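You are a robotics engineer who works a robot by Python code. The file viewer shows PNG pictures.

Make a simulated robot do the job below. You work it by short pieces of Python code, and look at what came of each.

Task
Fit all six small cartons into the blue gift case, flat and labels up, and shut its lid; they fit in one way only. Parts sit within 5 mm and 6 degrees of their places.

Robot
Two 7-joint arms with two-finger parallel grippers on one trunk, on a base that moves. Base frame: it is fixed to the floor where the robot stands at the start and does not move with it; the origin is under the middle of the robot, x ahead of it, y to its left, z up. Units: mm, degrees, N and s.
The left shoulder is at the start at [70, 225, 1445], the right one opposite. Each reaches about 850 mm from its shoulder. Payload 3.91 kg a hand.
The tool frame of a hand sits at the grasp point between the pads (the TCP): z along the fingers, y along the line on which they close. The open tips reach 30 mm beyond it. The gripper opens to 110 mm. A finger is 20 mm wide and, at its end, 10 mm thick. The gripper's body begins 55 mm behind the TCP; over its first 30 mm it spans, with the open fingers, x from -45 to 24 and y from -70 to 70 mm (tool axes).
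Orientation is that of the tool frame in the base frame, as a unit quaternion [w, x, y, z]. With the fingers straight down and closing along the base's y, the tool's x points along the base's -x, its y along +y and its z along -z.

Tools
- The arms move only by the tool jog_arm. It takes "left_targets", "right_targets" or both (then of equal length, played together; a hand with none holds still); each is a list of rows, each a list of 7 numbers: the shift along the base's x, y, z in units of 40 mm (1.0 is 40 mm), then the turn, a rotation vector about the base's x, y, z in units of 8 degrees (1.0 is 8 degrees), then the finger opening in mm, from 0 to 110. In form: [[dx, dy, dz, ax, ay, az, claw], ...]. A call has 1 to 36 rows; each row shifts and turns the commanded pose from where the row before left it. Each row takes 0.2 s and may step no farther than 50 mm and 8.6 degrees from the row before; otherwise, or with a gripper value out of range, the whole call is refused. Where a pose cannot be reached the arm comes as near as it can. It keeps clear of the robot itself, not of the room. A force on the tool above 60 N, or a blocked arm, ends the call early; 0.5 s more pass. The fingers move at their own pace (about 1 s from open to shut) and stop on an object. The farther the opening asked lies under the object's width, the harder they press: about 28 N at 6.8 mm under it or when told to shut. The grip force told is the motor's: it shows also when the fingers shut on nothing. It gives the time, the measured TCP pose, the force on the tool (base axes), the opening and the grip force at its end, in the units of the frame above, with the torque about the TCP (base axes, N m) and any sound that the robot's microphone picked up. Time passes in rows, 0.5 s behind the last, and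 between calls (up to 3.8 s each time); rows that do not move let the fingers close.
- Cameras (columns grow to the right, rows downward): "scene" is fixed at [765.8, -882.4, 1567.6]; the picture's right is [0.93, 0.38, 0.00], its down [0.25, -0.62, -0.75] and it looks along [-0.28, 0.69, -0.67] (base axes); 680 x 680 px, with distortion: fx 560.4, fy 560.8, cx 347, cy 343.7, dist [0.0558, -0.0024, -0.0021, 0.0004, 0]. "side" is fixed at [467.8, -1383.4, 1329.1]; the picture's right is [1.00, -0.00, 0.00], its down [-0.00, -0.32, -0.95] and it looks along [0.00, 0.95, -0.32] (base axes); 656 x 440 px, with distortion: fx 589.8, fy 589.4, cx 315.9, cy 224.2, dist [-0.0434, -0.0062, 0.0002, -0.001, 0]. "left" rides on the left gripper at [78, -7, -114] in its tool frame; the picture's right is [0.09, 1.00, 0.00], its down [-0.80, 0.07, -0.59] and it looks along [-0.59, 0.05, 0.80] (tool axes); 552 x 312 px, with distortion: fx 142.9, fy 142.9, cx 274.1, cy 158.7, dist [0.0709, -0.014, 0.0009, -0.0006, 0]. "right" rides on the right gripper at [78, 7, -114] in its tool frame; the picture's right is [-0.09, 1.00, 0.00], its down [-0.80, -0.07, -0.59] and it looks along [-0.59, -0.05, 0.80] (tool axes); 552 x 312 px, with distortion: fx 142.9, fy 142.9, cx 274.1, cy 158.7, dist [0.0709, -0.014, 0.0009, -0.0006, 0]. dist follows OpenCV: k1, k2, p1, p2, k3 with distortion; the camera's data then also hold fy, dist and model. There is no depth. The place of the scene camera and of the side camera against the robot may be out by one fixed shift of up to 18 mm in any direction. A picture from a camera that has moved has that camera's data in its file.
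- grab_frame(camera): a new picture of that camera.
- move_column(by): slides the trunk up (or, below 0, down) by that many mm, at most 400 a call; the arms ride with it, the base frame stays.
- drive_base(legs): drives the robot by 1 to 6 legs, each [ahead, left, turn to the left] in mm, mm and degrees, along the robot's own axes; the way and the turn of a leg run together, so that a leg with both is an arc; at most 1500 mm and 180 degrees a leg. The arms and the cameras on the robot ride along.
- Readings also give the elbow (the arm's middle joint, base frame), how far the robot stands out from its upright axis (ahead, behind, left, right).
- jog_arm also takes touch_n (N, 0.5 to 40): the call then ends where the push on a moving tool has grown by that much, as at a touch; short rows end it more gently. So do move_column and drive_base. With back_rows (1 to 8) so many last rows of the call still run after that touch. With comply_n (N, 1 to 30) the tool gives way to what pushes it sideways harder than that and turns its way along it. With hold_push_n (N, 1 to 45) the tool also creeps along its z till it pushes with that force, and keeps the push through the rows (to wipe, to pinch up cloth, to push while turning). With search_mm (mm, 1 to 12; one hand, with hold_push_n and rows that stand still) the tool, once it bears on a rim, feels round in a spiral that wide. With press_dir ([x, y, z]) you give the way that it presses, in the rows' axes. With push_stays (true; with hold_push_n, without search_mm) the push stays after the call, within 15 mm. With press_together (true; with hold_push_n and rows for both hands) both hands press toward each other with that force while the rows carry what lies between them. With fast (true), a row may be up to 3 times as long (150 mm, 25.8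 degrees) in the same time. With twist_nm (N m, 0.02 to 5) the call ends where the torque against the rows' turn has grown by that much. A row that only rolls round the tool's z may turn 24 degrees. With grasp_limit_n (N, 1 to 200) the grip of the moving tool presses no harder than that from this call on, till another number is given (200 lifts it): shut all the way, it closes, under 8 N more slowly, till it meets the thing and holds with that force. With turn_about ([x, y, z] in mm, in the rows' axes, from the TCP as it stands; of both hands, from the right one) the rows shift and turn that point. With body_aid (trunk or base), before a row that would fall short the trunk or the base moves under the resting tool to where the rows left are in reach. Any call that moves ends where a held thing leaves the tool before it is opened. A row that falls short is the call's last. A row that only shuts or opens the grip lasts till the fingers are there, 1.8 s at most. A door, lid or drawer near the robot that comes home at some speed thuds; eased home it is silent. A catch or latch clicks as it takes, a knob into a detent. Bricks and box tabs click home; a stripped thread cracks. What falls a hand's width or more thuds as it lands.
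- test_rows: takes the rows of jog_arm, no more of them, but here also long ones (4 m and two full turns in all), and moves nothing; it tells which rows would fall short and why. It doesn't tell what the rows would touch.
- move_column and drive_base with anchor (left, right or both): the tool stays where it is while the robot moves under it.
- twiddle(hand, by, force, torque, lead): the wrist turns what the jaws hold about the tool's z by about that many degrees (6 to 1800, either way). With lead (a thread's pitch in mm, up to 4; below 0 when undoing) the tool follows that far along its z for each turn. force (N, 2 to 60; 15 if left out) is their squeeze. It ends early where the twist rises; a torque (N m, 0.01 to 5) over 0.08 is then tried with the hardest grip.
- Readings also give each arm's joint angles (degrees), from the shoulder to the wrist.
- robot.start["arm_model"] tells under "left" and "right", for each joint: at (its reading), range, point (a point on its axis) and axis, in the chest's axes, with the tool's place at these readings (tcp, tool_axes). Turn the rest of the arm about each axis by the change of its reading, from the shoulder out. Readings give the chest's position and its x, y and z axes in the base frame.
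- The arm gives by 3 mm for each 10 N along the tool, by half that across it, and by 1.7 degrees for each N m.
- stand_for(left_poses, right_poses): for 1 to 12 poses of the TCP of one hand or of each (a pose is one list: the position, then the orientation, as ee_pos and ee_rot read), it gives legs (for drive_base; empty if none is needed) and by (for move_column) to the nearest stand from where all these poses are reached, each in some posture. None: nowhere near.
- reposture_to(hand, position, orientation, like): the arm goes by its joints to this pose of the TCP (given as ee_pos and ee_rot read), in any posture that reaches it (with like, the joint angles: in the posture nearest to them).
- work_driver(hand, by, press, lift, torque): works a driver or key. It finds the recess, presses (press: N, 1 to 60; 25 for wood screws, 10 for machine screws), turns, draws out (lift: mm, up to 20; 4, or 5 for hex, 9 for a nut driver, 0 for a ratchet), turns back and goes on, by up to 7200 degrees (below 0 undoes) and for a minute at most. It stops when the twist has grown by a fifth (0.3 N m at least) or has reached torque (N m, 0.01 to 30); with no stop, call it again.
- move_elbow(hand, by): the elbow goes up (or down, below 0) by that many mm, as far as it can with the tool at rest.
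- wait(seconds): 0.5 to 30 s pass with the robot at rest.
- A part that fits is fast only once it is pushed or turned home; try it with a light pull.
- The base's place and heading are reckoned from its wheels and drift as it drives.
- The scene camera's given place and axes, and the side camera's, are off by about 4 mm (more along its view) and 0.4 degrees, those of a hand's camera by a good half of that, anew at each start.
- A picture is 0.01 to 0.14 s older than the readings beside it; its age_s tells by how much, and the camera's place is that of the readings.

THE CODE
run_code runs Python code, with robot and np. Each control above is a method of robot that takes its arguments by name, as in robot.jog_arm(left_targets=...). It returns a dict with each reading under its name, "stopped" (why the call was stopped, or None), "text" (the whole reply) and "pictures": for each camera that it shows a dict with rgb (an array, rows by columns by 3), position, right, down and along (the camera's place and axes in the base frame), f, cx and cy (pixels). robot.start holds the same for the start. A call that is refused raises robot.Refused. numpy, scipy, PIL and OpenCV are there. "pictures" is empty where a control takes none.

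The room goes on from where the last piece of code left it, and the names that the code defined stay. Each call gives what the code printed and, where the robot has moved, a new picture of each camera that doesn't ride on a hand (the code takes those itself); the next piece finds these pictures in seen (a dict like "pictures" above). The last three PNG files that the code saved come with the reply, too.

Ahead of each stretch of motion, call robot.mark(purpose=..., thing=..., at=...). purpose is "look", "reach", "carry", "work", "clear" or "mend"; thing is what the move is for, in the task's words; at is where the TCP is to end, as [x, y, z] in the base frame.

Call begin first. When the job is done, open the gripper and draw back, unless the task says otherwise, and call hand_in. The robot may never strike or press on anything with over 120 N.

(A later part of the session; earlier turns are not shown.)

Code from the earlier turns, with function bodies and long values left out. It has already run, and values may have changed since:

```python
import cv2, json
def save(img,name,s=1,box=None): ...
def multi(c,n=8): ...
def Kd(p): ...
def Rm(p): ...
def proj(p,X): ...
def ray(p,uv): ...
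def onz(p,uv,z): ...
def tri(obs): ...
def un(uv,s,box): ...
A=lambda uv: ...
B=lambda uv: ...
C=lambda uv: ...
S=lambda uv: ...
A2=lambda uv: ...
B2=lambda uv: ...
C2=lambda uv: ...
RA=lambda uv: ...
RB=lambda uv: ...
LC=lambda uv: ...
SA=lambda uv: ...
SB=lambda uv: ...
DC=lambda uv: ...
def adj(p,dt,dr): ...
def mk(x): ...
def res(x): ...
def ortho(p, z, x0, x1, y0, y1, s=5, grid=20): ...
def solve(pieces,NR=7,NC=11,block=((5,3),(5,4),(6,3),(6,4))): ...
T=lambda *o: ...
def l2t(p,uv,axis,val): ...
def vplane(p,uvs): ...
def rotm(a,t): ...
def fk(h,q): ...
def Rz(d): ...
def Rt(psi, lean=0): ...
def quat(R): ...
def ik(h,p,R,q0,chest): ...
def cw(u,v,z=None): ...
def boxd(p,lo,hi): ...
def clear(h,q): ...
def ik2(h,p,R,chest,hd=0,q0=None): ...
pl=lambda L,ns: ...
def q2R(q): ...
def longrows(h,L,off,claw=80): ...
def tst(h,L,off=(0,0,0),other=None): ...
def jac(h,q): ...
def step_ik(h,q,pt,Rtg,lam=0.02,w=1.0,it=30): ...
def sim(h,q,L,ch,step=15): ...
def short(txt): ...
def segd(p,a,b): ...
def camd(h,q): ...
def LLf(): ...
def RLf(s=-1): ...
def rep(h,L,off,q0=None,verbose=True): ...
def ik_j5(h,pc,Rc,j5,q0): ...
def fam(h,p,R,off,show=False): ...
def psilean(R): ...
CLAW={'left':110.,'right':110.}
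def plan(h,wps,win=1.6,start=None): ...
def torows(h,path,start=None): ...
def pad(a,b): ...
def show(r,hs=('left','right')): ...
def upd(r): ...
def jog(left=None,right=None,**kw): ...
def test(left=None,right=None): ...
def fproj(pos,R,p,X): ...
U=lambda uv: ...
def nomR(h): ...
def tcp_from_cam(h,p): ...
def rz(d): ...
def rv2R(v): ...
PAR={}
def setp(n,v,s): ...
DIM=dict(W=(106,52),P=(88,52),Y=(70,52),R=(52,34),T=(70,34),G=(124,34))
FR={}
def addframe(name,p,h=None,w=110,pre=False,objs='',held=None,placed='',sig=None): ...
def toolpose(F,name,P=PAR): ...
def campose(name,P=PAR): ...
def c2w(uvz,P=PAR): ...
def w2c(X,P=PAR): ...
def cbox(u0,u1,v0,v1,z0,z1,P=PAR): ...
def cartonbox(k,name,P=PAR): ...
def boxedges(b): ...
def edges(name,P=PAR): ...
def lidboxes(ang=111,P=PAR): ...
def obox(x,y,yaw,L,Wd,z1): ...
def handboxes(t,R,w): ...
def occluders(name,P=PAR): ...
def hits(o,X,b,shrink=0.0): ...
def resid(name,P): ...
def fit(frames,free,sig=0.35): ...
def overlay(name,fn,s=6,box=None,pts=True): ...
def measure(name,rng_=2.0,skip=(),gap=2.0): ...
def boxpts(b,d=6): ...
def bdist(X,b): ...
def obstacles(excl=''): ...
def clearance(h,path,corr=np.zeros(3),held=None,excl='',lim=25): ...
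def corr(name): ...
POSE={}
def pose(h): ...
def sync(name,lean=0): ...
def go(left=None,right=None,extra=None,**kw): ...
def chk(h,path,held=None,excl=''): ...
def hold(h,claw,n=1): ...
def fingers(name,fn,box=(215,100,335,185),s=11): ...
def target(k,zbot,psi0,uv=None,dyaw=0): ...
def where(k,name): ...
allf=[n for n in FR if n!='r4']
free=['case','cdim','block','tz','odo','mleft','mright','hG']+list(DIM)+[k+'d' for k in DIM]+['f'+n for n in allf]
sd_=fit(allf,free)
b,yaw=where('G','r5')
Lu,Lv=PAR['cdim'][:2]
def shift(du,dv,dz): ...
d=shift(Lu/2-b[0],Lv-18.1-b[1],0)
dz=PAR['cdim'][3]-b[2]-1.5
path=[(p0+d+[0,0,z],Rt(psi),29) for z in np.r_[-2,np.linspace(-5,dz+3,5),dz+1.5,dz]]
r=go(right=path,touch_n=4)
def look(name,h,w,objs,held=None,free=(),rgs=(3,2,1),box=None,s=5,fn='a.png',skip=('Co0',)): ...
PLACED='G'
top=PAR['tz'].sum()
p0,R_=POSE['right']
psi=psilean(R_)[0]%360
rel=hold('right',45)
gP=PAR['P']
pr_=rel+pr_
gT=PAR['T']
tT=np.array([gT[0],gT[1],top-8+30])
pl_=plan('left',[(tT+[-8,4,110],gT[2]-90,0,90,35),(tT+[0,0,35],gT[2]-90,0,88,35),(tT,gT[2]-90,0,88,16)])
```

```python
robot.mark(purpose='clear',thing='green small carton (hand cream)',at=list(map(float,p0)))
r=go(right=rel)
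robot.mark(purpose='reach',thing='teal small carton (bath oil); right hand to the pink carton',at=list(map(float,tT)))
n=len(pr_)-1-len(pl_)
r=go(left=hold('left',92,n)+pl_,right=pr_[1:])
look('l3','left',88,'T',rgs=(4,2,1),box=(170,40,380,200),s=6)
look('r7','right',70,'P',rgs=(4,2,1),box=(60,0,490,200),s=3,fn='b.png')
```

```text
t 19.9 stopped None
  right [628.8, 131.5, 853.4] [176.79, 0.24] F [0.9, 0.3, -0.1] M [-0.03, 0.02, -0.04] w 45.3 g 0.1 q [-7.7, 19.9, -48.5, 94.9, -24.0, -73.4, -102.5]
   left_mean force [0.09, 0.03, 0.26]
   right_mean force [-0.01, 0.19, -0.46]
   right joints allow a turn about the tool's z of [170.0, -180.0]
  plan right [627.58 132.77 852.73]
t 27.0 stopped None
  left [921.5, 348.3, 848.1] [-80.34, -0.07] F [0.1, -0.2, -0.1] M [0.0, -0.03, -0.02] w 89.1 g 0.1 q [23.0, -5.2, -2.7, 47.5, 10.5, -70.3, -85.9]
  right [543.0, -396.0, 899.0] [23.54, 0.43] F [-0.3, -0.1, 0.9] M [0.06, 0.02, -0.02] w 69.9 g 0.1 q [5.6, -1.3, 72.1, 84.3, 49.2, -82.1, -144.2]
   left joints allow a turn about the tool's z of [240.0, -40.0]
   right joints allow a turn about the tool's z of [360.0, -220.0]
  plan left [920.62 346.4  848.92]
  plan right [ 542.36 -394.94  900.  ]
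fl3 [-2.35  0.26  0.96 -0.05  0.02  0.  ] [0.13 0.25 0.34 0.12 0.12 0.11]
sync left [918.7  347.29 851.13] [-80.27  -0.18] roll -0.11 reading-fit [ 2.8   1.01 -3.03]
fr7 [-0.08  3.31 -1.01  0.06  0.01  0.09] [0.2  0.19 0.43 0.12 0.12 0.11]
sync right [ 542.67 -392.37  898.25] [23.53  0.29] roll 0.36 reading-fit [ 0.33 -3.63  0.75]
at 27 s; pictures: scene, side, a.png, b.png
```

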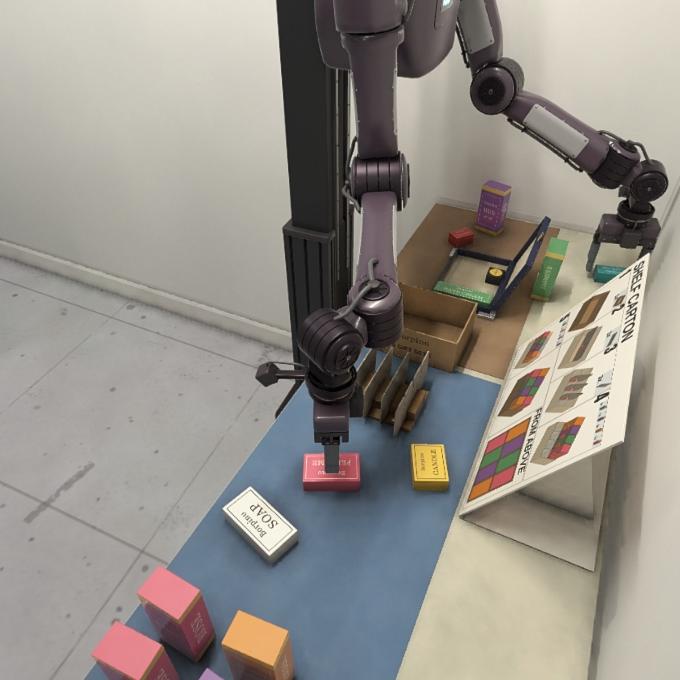

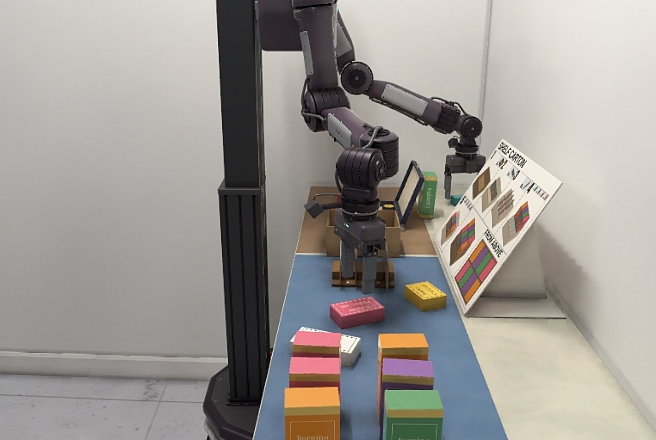

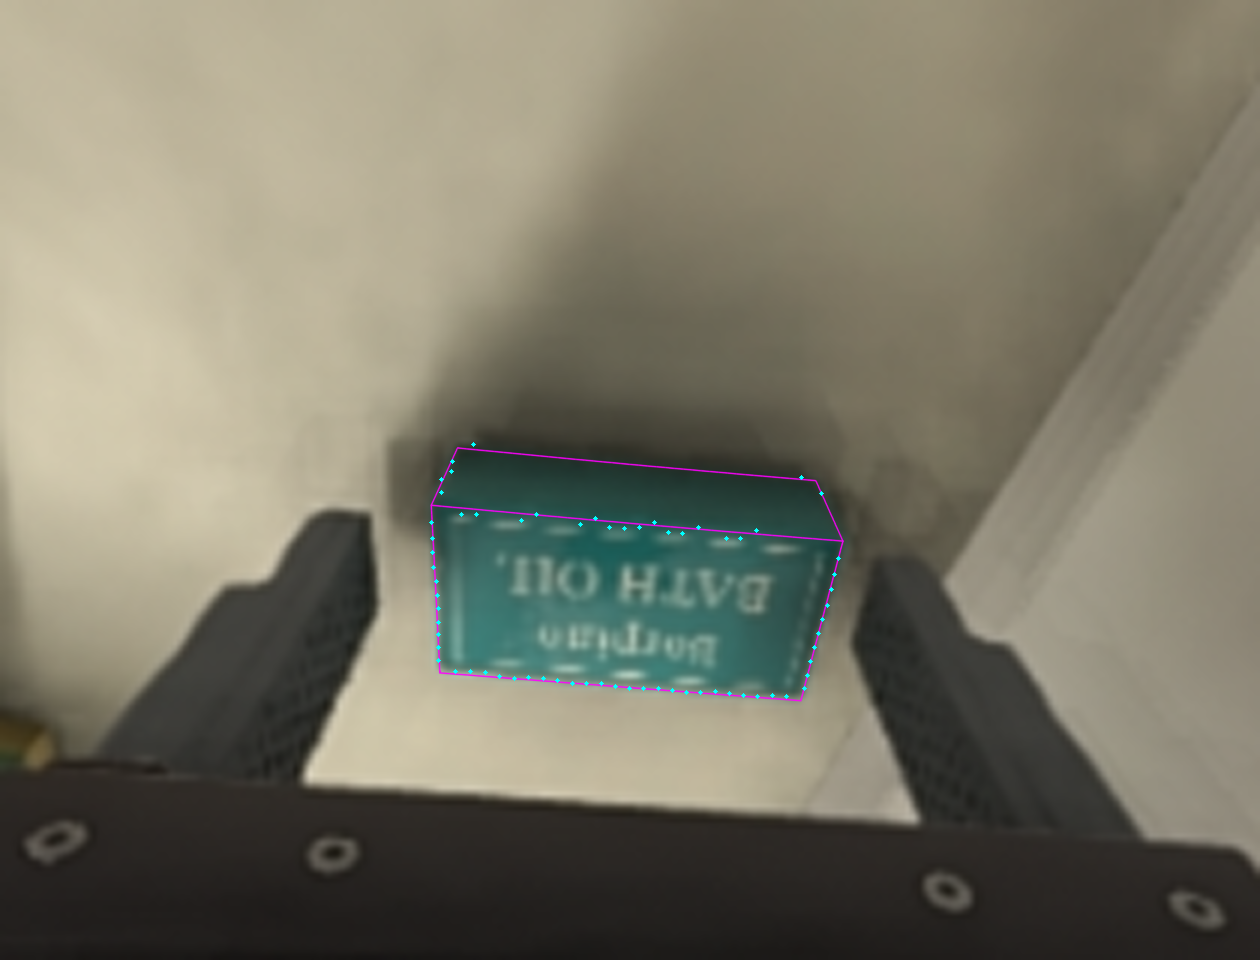

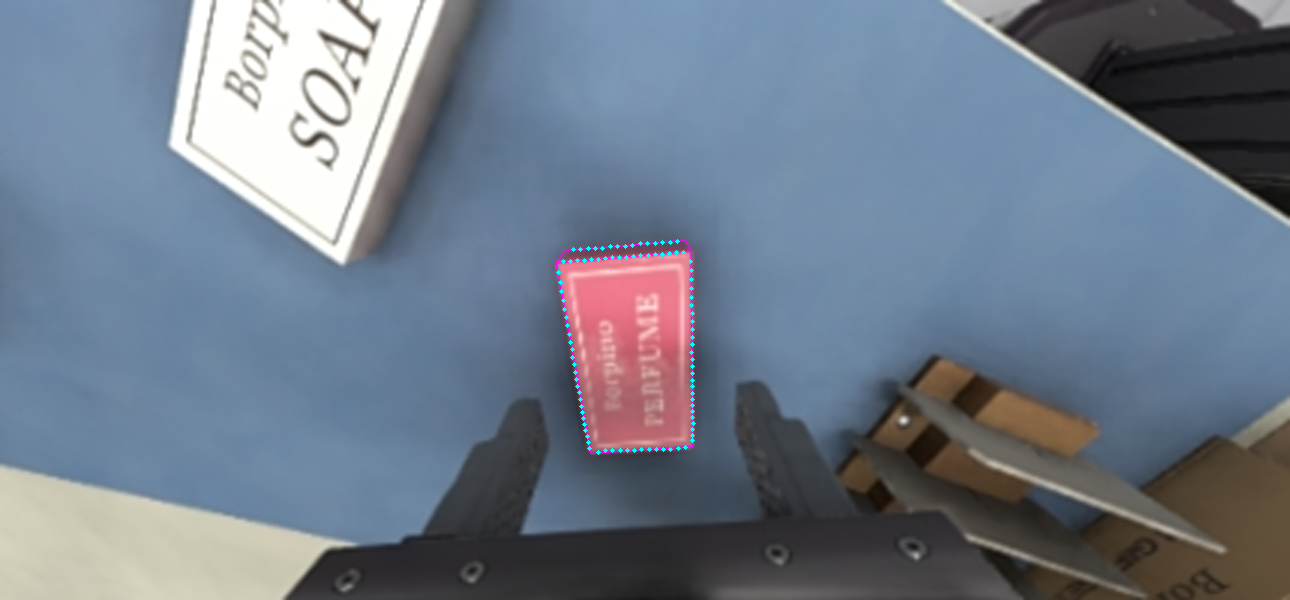

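```python
p0,R_=POSE['left']; t=np.array([gT[0],gT[1],p0[2]-1.5]); R2=Rt(gT[2]-90)
r=go(left=[(t,R2,78),(t,R2,65)])
setp('hT',[0,0,8,90,0],[3,2,1.2,1,0.7])
addframe('l4',multi('left'),'left',70,False,'T',held='T',placed=PLACED)
for rg in (3,2,1): measure('l4',rg); sd_=fit(['l4'],['hT'])
print(PAR['hT'],sd_,toolpose(FR['l4'],'l4')[0]); overlay('l4','a.png',6,(170,40,380,200))
t,psi=target('T',836,-3); p0=POSE['left'][0]; print(t,psi)
pl_=plan('left',[(p0+[0,0,22],-80.5,0,65,16),([895,365,915],-78,0,65,40),([820,385,975],-68,0,65,42),([750,380,1000],-55,0,65,42),([680,330,975],-35,0,65,42),([655,235,925],-10,0,65,42),(t+[-6,3,18],psi,0,65,35),(t,psi,0,65,14)])
chk('left',pl_,held='T')
```

```text
t 27.8 stopped None
  left [922.7, 345.5, 847.0] [-80.76, 0.01] F [0.5, -0.1, 0.2] M [0.03, -0.02, -0.02] w 70.2 g 14.6 q [23.7, -5.2, -2.9, 46.3, 10.3, -69.8, -85.9]
   left joints allow a turn about the tool's z of [240.0, -40.0]
  plan left [920.62 346.4  849.63]
[-0.55  0.03  6.47 89.96  2.31] {'hT': array([0.32, 0.21, 0.59, 0.33, 0.47])} [921.89 345.52 847.9 ]
[675.67 183.75 886.88] -3.2031202872840936
left 17 rows; every row is in reach {('hand', 'backwall'): (21.5, 0), ('load', 'lid'): (10.2, 16), ('load', 'blk'): (7.5, 16), ('load', 'G'): (4.1, 16), ('load', 'w1'): (15.6, 16), ('hand', 'lid'): (23.8, 16), ('hand', 'G'): (24.9, 16)}
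at 28 s; pictures: scene, side, a.png
```

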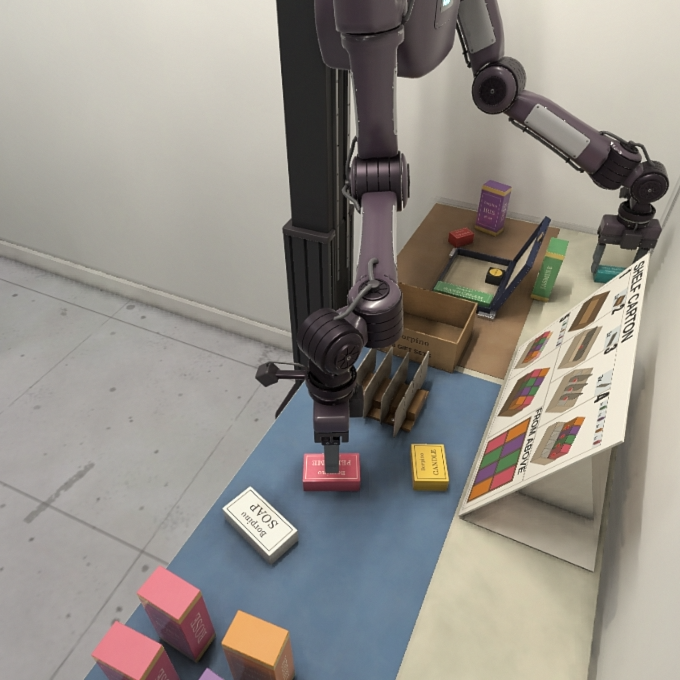

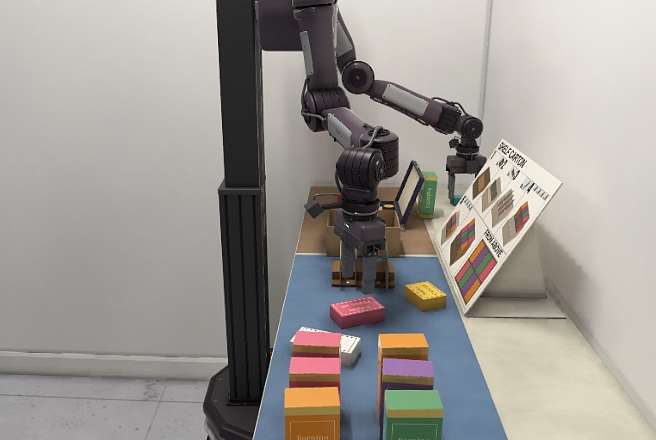

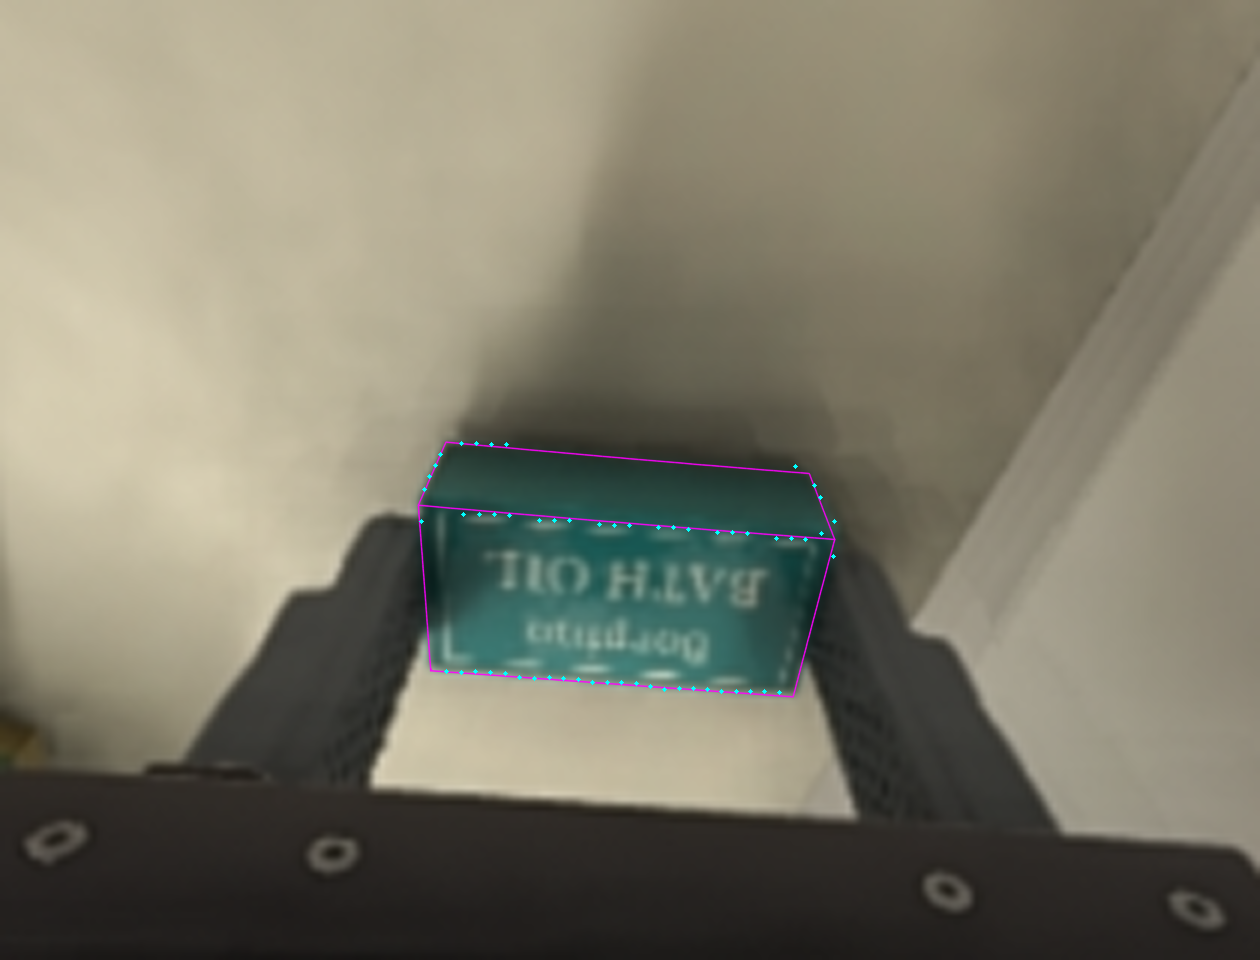

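```python
setp('hT',[0,0,8.5,90,0],[2,1,1.0,0.7,0.7])
t,psi=target('T',836,-3)
pl_=plan('left',[(p0+[0,0,22],-80.5,0,65,16),([895,365,915],-78,0,65,40),([820,385,975],-68,0,65,42),([750,380,1000],-55,0,65,42),([680,330,975],-35,0,65,42),([655,235,925],-10,0,65,42),(t+[-6,3,18],psi,0,65,35),(t,psi,0,65,14)])
print(clearance('left',pl_[:13],held='T',lim=45)); tx=test(left=torows('left',pl_)); assert 'every row' in tx
robot.mark(purpose='carry',thing='teal small carton (bath oil) into the gift case',at=list(map(float,t+[0,0,-22])))
r=go(left=pl_)
look('l5','left',70,'CGT','T',['hT','pG'],box=(110,0,440,200),s=4.2); where('T','l5')
```

```text
{('hand', 'backwall'): (21.5, 0), ('hand', 'lid'): (42.6, 7), ('load', 'lid'): (33.8, 7)}
t 31.5 stopped None
  left [675.1, 185.7, 880.7] [-3.55, 0.23] F [-0.4, 0.5, 0.3] M [0.01, 0.02, -0.01] w 70.2 g 16.6 q [-12.7, -3.6, -42.2, 88.5, 52.2, -76.1, -14.0]
   left joints allow a turn about the tool's z of [350.0, -10.0]
  plan left [675.12 183.81 884.88]
hT [ 0.07  0.22  7.63 90.47  2.  ] [0.3  0.22 0.57 0.36 0.48]
pG [ 63.8  179.96  -0.73] [1.   0.34 0.21]
fl5 [-1.08  0.43  0.57  0.04  0.03 -0.03] [0.26 0.25 0.38 0.1  0.11 0.1 ]
sync left [675.96 185.22 882.95] [-3.51  0.05] roll -0.05 reading-fit [-0.86  0.48 -2.25]
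T bottom centre [108.3  123.87 833.22] yaw err -0.81 u 90.93 125.67 v 88.63 159.1 z [833.8 832.6 832.7 833.9]
at 32 s; pictures: scene, side, a.png
```

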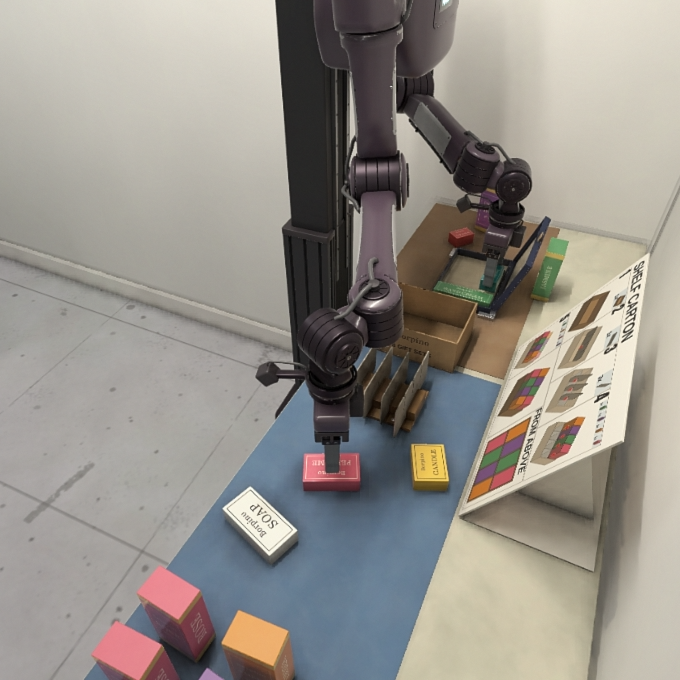

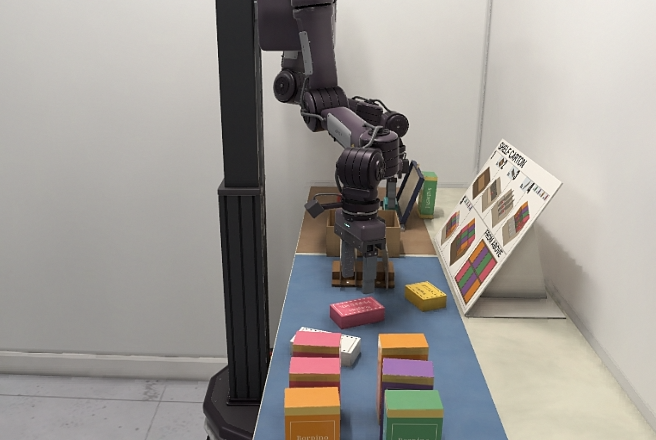

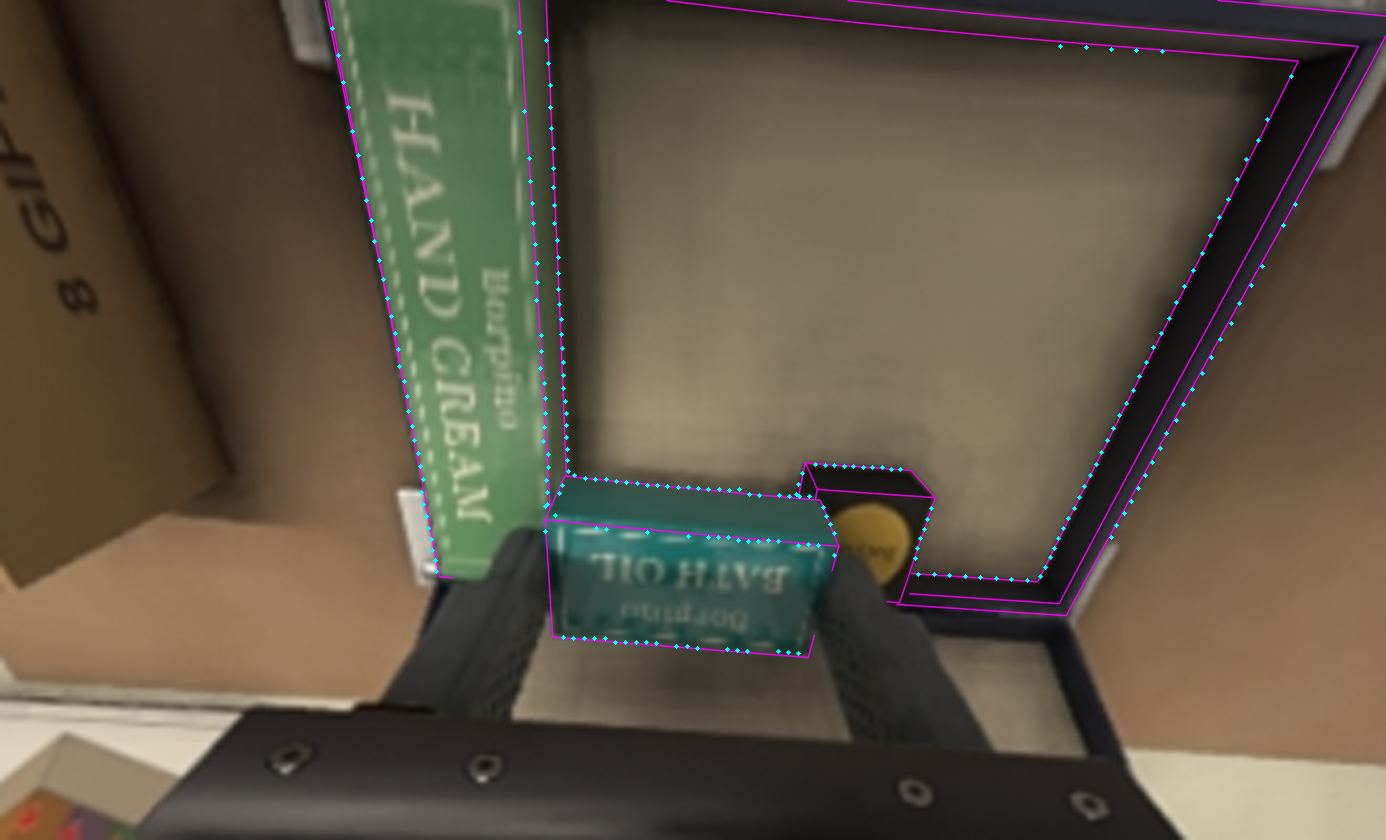

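```python
print([(o[0],len(o[1]),o[2].mean(0).round(0).tolist()) for o in FR['l5']['obs'] if o[0][0]=='T'])
pos,Rc=campose('l5'); E=edges('l5'); near=min(['T_%d'%i for i in range(4)],key=lambda k:np.linalg.norm((E[k][0]+E[k][1])/2-pos)); print(near)
for rg in (2,1): measure('l5',rg,skip=('Co0',near)); sd_=fit(['l5'],['hT','pG','fl5'])
print(PAR['hT'],sd_['hT'],PAR['pG']); where('T','l5')
allf=[n for n in FR if n not in('r4','l4','l3','r7')]; free=['case','cdim','block','tz','odo','mleft','mright','hG','hT','pG']+list(DIM)+['f'+n for n in allf]
sd_=fit(allf,free)
for n in ['case','cdim','block','tz','mleft','hT','pG']: print(n,PAR[n],sd_[n])
b,yaw=where('T','l5'); sync('l5'); overlay('l5','a.png',11,(205,95,345,170),pts=False)
```

```text
[('T_0', 1, [308.0, 132.0]), ('T_1', 19, [269.0, 153.0]), ('T_2', 1, [239.0, 126.0]), ('T_3', 16, [280.0, 127.0]), ('T_7', 23, [274.0, 116.0]), ('T_8', 4, [307.0, 123.0]), ('T_11', 3, [242.0, 117.0])]
T_3
[ 1.13  0.04  7.41 89.82 -0.18] [0.36 0.19 0.52 0.38 0.66] [ 63.8  179.91  -0.7 ]
T bottom centre [108.29 124.03 832.94] yaw err -0.16 u 91.31 125.27 v 88.98 159.08 z [832.9 832.9 833.  832.9]
case [573.87 314.88  -3.08] [0.68 0.69 0.12]
cdim [125.87 197.56   4.52 804.76 819.93] [0.24 0.39 0.27 0.63 0.65]
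block [ 90.77  55.24  88.73 827.99] [0.22 0.26 0.21 0.66]
tz [799.55  27.59] [0.78 0.51]
mleft [-1.96  1.8   0.61  0.07  0.02  0.05] [0.75 0.68 0.71 0.1  0.11 0.11]
hT [ 1.24  0.18  7.82 89.77 -0.16] [0.71 0.56 0.72 0.4  0.66]
pG [ 63.8  179.95  -0.74] [1.   0.42 0.23]
T bottom centre [108.16 124.1  832.76] yaw err -0.2 u 91.15 125.16 v 89.04 159.16 z [832.7 832.8 832.8 832.8]
sync left [676.38 184.94 882.54] [-3.51  0.04] roll -0.05 reading-fit [-1.28  0.76 -1.84]
at 32 s; pictures: a.png
```

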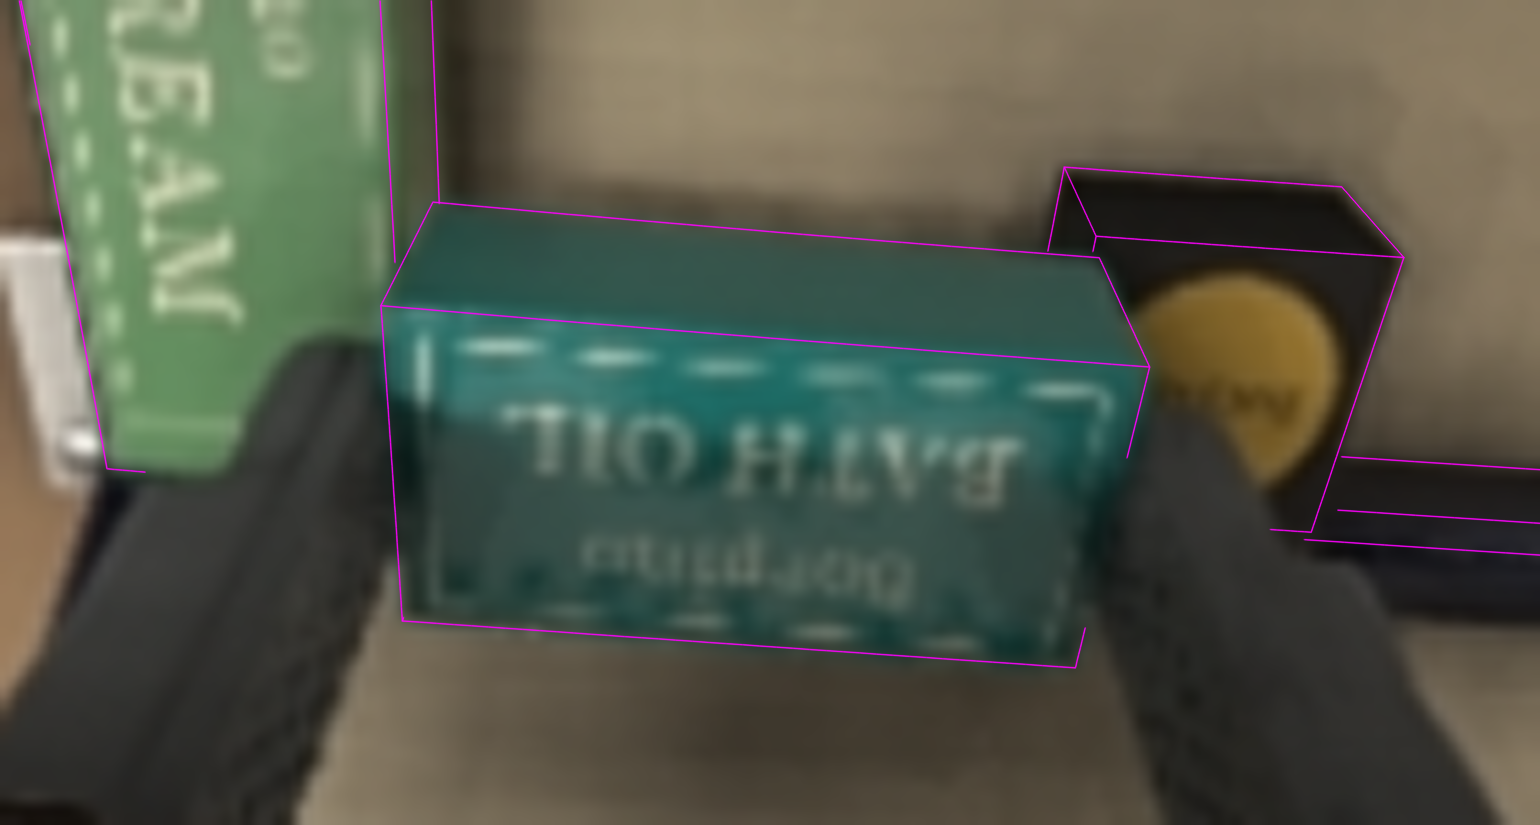

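```python
def lower(h,k,b,yaw,uv,dz,claw,touch=3,dyaw=0):
    p0,R_=POSE[h]; psi=psilean(R_)[0]-yaw+dyaw; d=shift(uv[0]-b[0],uv[1]-b[1],0)
    zs=np.r_[0,np.linspace(-2,dz+2.5,max(2,int(abs(dz)/4.2)+1)),dz+1,dz]
    return go(**{h:[(p0+d+[0,0,z],Rt(psi),claw) for z in zs]},touch_n=touch)
r=lower('left','T',b,yaw,(107.5,126.0),-19.4,65)
look('l6','left',70,'CGT','T',['hT'],box=(205,75,365,170),s=9,skip=('Co0',near)); where('T','l6')
```

```text
t 33.3 stopped stopped in row 7 (left hand): the force on the tool changed by as much as was asked; the commanded pose now lies on the row's line, as far along as the tool got
  left [676.9, 182.1, 869.3] [-2.98, 0.34] F [-0.2, 0.9, -0.6] M [0.01, 0.0, 0.01] w 70.2 g 16.8 q [-13.2, -5.4, -40.2, 86.2, 50.1, -73.7, -13.3]
   left joints allow a turn about the tool's z of [350.0, -10.0]
   stopped in row 7 (left hand) the force on the tool changed by as much as was asked; the commanded pose now lies on the row's line, as far along as the tool got
  plan left [678.18 181.34 871.14]
hT [ 1.85 -0.05  8.33 89.58 -0.1 ] [0.3  0.16 0.46 0.42 0.64]
fl6 [ 0.32  0.73  1.56  0.05 -0.03 -0.05] [0.22 0.16 0.2  0.1  0.11 0.09]
sync left [676.37 182.61 871.11] [-3.06  0.24] roll 0.08 reading-fit [ 0.53 -0.51 -1.81]
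T bottom centre [107.46 126.55 821.85] yaw err 0.44 u 90.3 124.62 v 91.42 161.68 z [821.9 821.9 821.8 821.8]
at 33 s; pictures: scene, side, a.png
```

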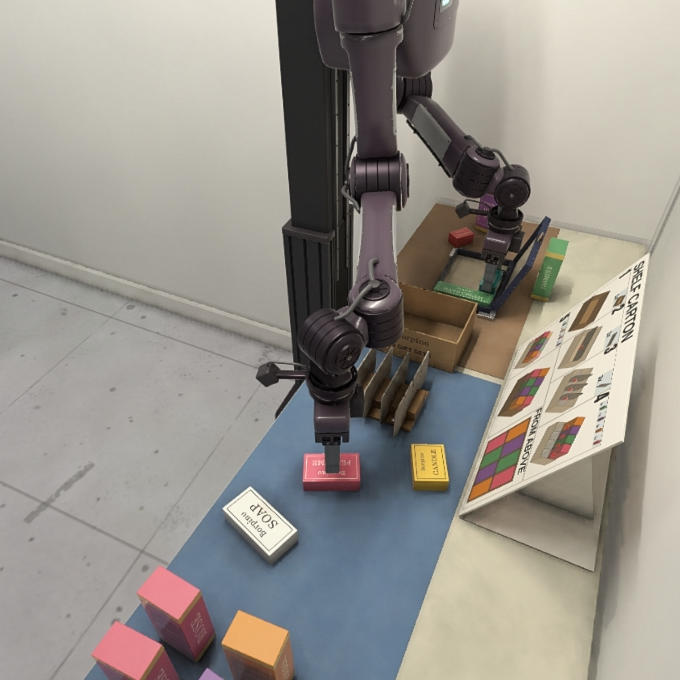

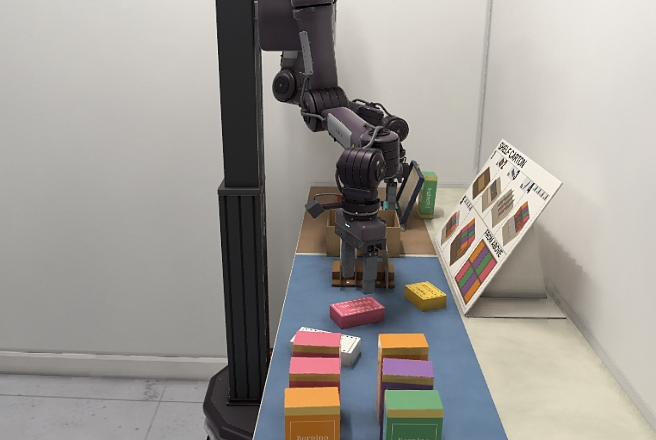

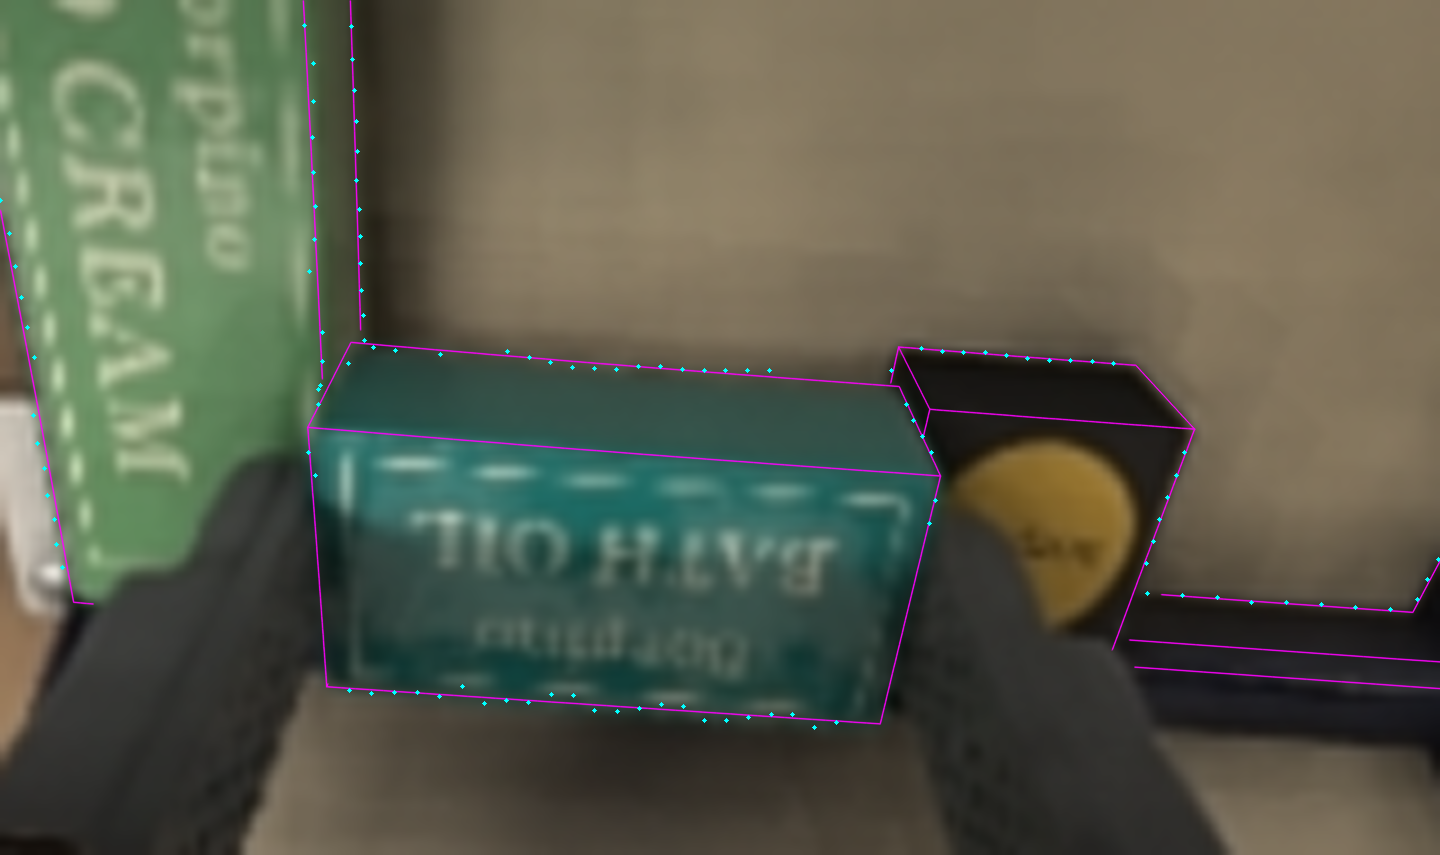

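```python
a=FR['l5']['p']['rgb'];b_=FR['l6']['p']['rgb']
box=(230,105,320,165)
im=np.vstack([cv2.resize(x[box[1]:box[3],box[0]:box[2]],None,fx=10,fy=10,interpolation=cv2.INTER_CUBIC) for x in (a,b_)])
save((255*(im/255.)**0.7).astype(np.uint8),'a.png')
g1=a[126:152,246:300].astype(np.float32).mean(2);g2=b_[126:152,246:300].astype(np.float32).mean(2)
hp=lambda g:g-cv2.GaussianBlur(g,(0,0),2)
print(cv2.findTransformECC(hp(g1),hp(g2),np.eye(2,3,dtype=np.float32),cv2.MOTION_TRANSLATION,(3,100,1e-6),None,1))
print(r['text'])
```

```text
(0.973842840702471, array([[1.  , 0.  , 0.  ],
       [0.  , 1.  , 0.01]], dtype=float32))
time: 33.3
left_ee_pos: [676.9, 182.1, 869.3]
left_ee_rot: [-0.003, 0.026, 1.0, 0.0]
left_ft_force: [-0.2, 0.9, -0.6]
left_moment: [0.01, 0.0, 0.01]
left_gripper_width: 70.2
left_grasp_force: 16.8
left_joint angles: [-13.2, -5.4, -40.2, 86.2, 50.1, -73.7, -13.3]
left_elbow: [398.3, 359.3, 1151.2]
right_ee_pos: [543.1, -395.5, 899.3]
right_ee_rot: [-0.004, -0.203, 0.979, 0.002]
right_ft_force: [-0.8, -0.1, -0.3]
right_moment: [0.02, 0.0, 0.05]
right_gripper_width: 69.9
right_grasp_force: 0.2
right_joint angles: [5.5, -1.4, 71.8, 84.3, 49.3, -82.1, -144.1]
right_elbow: [486.3, -63.1, 1145.5]
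left joints allow a turn about the tool's z of: [350.0, -10.0]
trunk travel left (down, up): [-941.0, -1.0]
robot x, y, heading: [380.3, 173.0, 0.2]
stands out: [341.0, 265.0, 284.0, 630.0]
chest position: [385.5, 169.7, 1445.7]
chest axes: [[1.0, 0.0026, -0.002], [-0.0026, 1.0, 0.0018], [0.002, -0.0018, 1.0]]
stopped in row 7 (left hand): the force on the tool changed by as much as was asked; the commanded pose now lies on the row's line, as far along as the tool got
at 33 s; pictures: a.png
```

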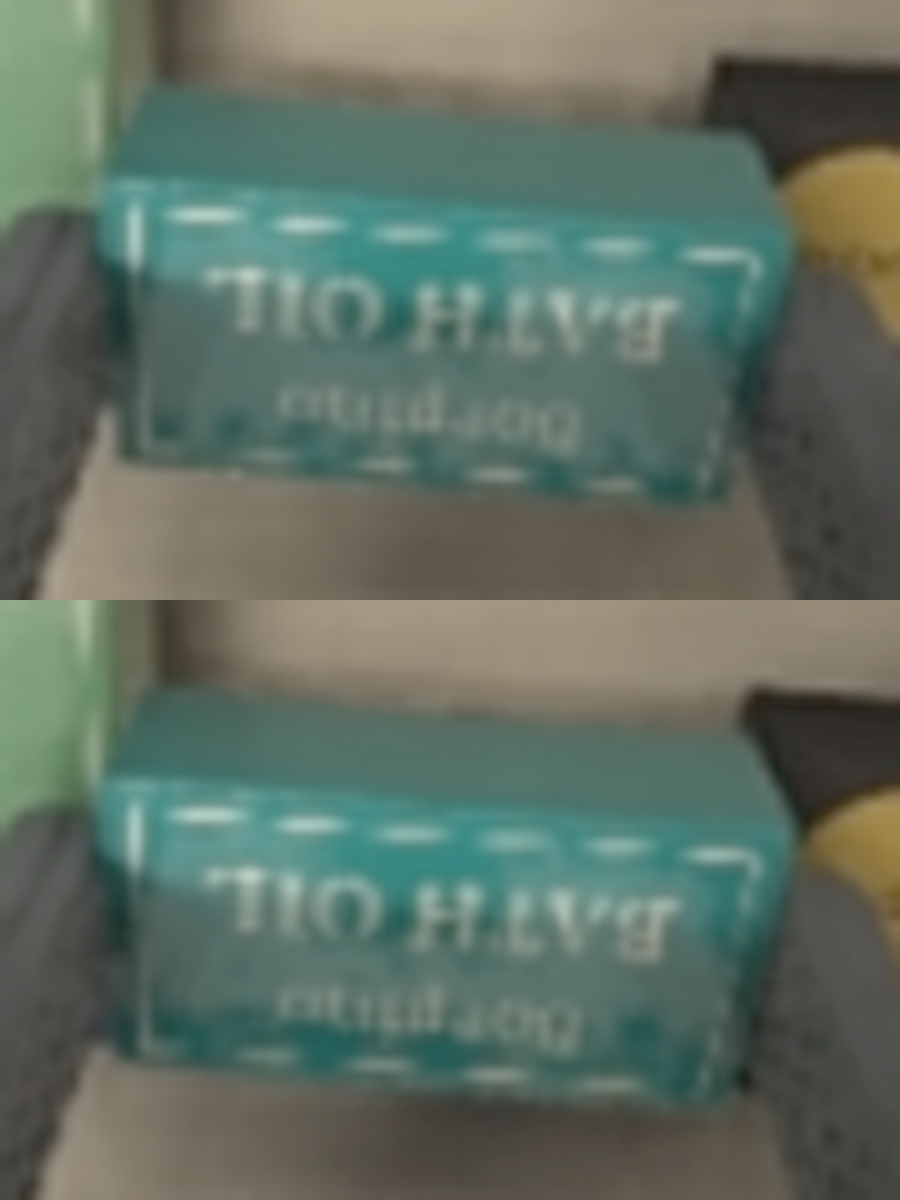

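```python
PAR['hT']=np.array([1.0,0.1,8.0,89.8,0]); b,yaw=where('T','l6')
p0,R_=POSE['left']; psi=psilean(R_)[0]-0.2; d=shift(-1.5,-0.5,0)
r=go(left=[(p0+d*f+[0,0,z],Rt(psi),65) for f,z in [(1,0.3),(1,-1),(1,-4),(1,-6.5),(1,-7.8)]],touch_n=3)
look('l7','left',70,'CG','T',[],box=(205,75,365,170),s=9,skip=('Co0',near)); where('T','l7')
```

```text
T bottom centre [108.26 126.4  821.52] yaw err 0.23 u 91.23 125.28 v 91.33 161.46 z [821.6 821.5 821.4 821.5]
t 34.8 stopped None
  left [674.9, 184.3, 862.7] [-3.55, 0.23] F [-0.3, 0.7, -0.1] M [-0.01, 0.0, 0.0] w 70.2 g 16.7 q [-13.9, -6.1, -38.8, 85.0, 48.2, -72.1, -13.3]
   left joints allow a turn about the tool's z of [350.0, 0.0]
  plan left [674.9  183.19 863.31]
fl7 [ 0.2   0.66  1.32  0.07 -0.05 -0.11] [0.21 0.15 0.18 0.09 0.11 0.08]
sync left [674.31 183.54 863.54] [-3.62  0.08] roll 0.05 reading-fit [ 0.59  0.76 -0.84]
T bottom centre [106.29 125.59 813.95] yaw err -0.33 u 89.2 123.38 v 90.5 160.69 z [814.  814.  813.9 813.9]
at 35 s; pictures: scene, side, a.png
```

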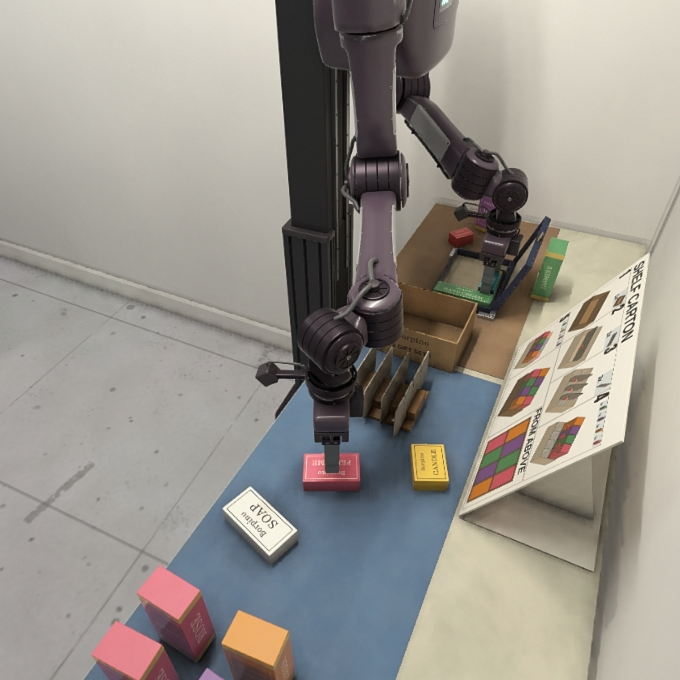

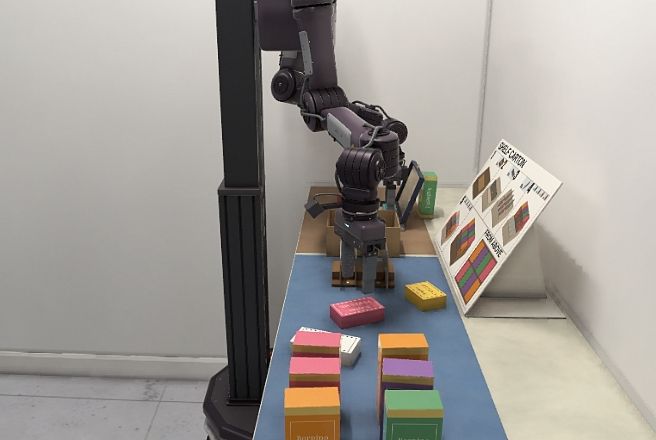

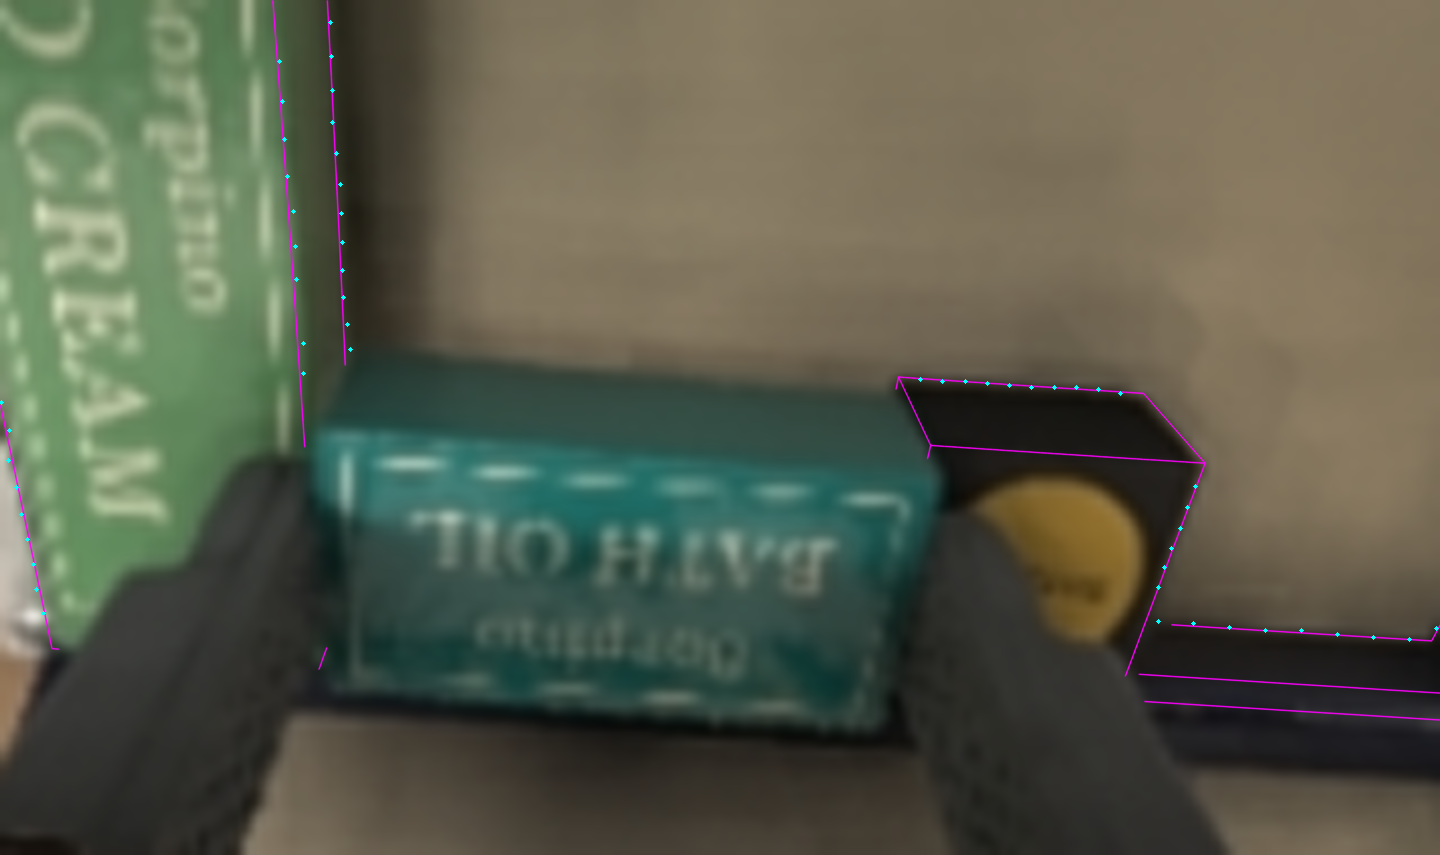

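```python
p0,R_=POSE['left']; psi=psilean(R_)[0]+0.25; d=shift(1.2,0.1,-0.5)
r=go(left=[(p0+d,Rt(psi),65),(p0+d,Rt(psi),65),(p0+d,Rt(psi),79)])
setp('pT',[107.5,125.7,90],[1.5,1.5,1.5]); PLACED='GT'
look('l8','left',79,'CGT',None,['pT'],box=(205,75,365,170),s=9)
p0,R_=POSE['left']; gR=PAR['R']; tR=np.array([gR[0],gR[1],top-12+30])
pl_=plan('left',[(p0+[-2,1,18],-3.3,0,79,18),(p0+[-30,45,42],-12,0,76,38),(tR+[8,-22,52],gR[2]-88,0,70,42),(tR+[0,0,25],gR[2]-90,0,68,30),(tR,gR[2]-90,0,68,16)])
chk('left',pl_)
```

```text
t 36.7 stopped None
  left [676.3, 183.8, 860.5] [-2.98, 0.23] F [1.4, -0.6, 0.5] M [-0.01, -0.01, 0.01] w 79.2 g 0.2 q [-13.6, -6.4, -38.6, 84.5, 48.3, -72.1, -13.0]
   left_mean force [-0.03, -0.02, 0.01]
   right_mean force [0.13, 0.08, 0.01]
   left joints allow a turn about the tool's z of [350.0, 0.0]
  plan left [675.51 183.38 863.04]
pT [107.92 125.01  89.85] [0.19 0.16 0.28]
fl8 [ 0.56 -1.03  1.15  0.06 -0.01 -0.14] [0.21 0.15 0.17 0.09 0.1  0.08]
sync left [675.7  183.31 862.7 ] [-3.04  0.25] roll 0.09 reading-fit [ 0.6   0.49 -2.2 ]
left 11 rows; every row is in reach {('hand', 'lid'): (16.6, 0), ('hand', 'w1'): (17.0, 0), ('hand', 'blk'): (7.3, 0), ('hand', 'T'): (4.7, 0), ('hand', 'G'): (2.9, 0), ('hand', 'R'): (7.8, 9), ('hand', 'iris'): (22.9, 9)}
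at 37 s; pictures: scene, side, a.png
```

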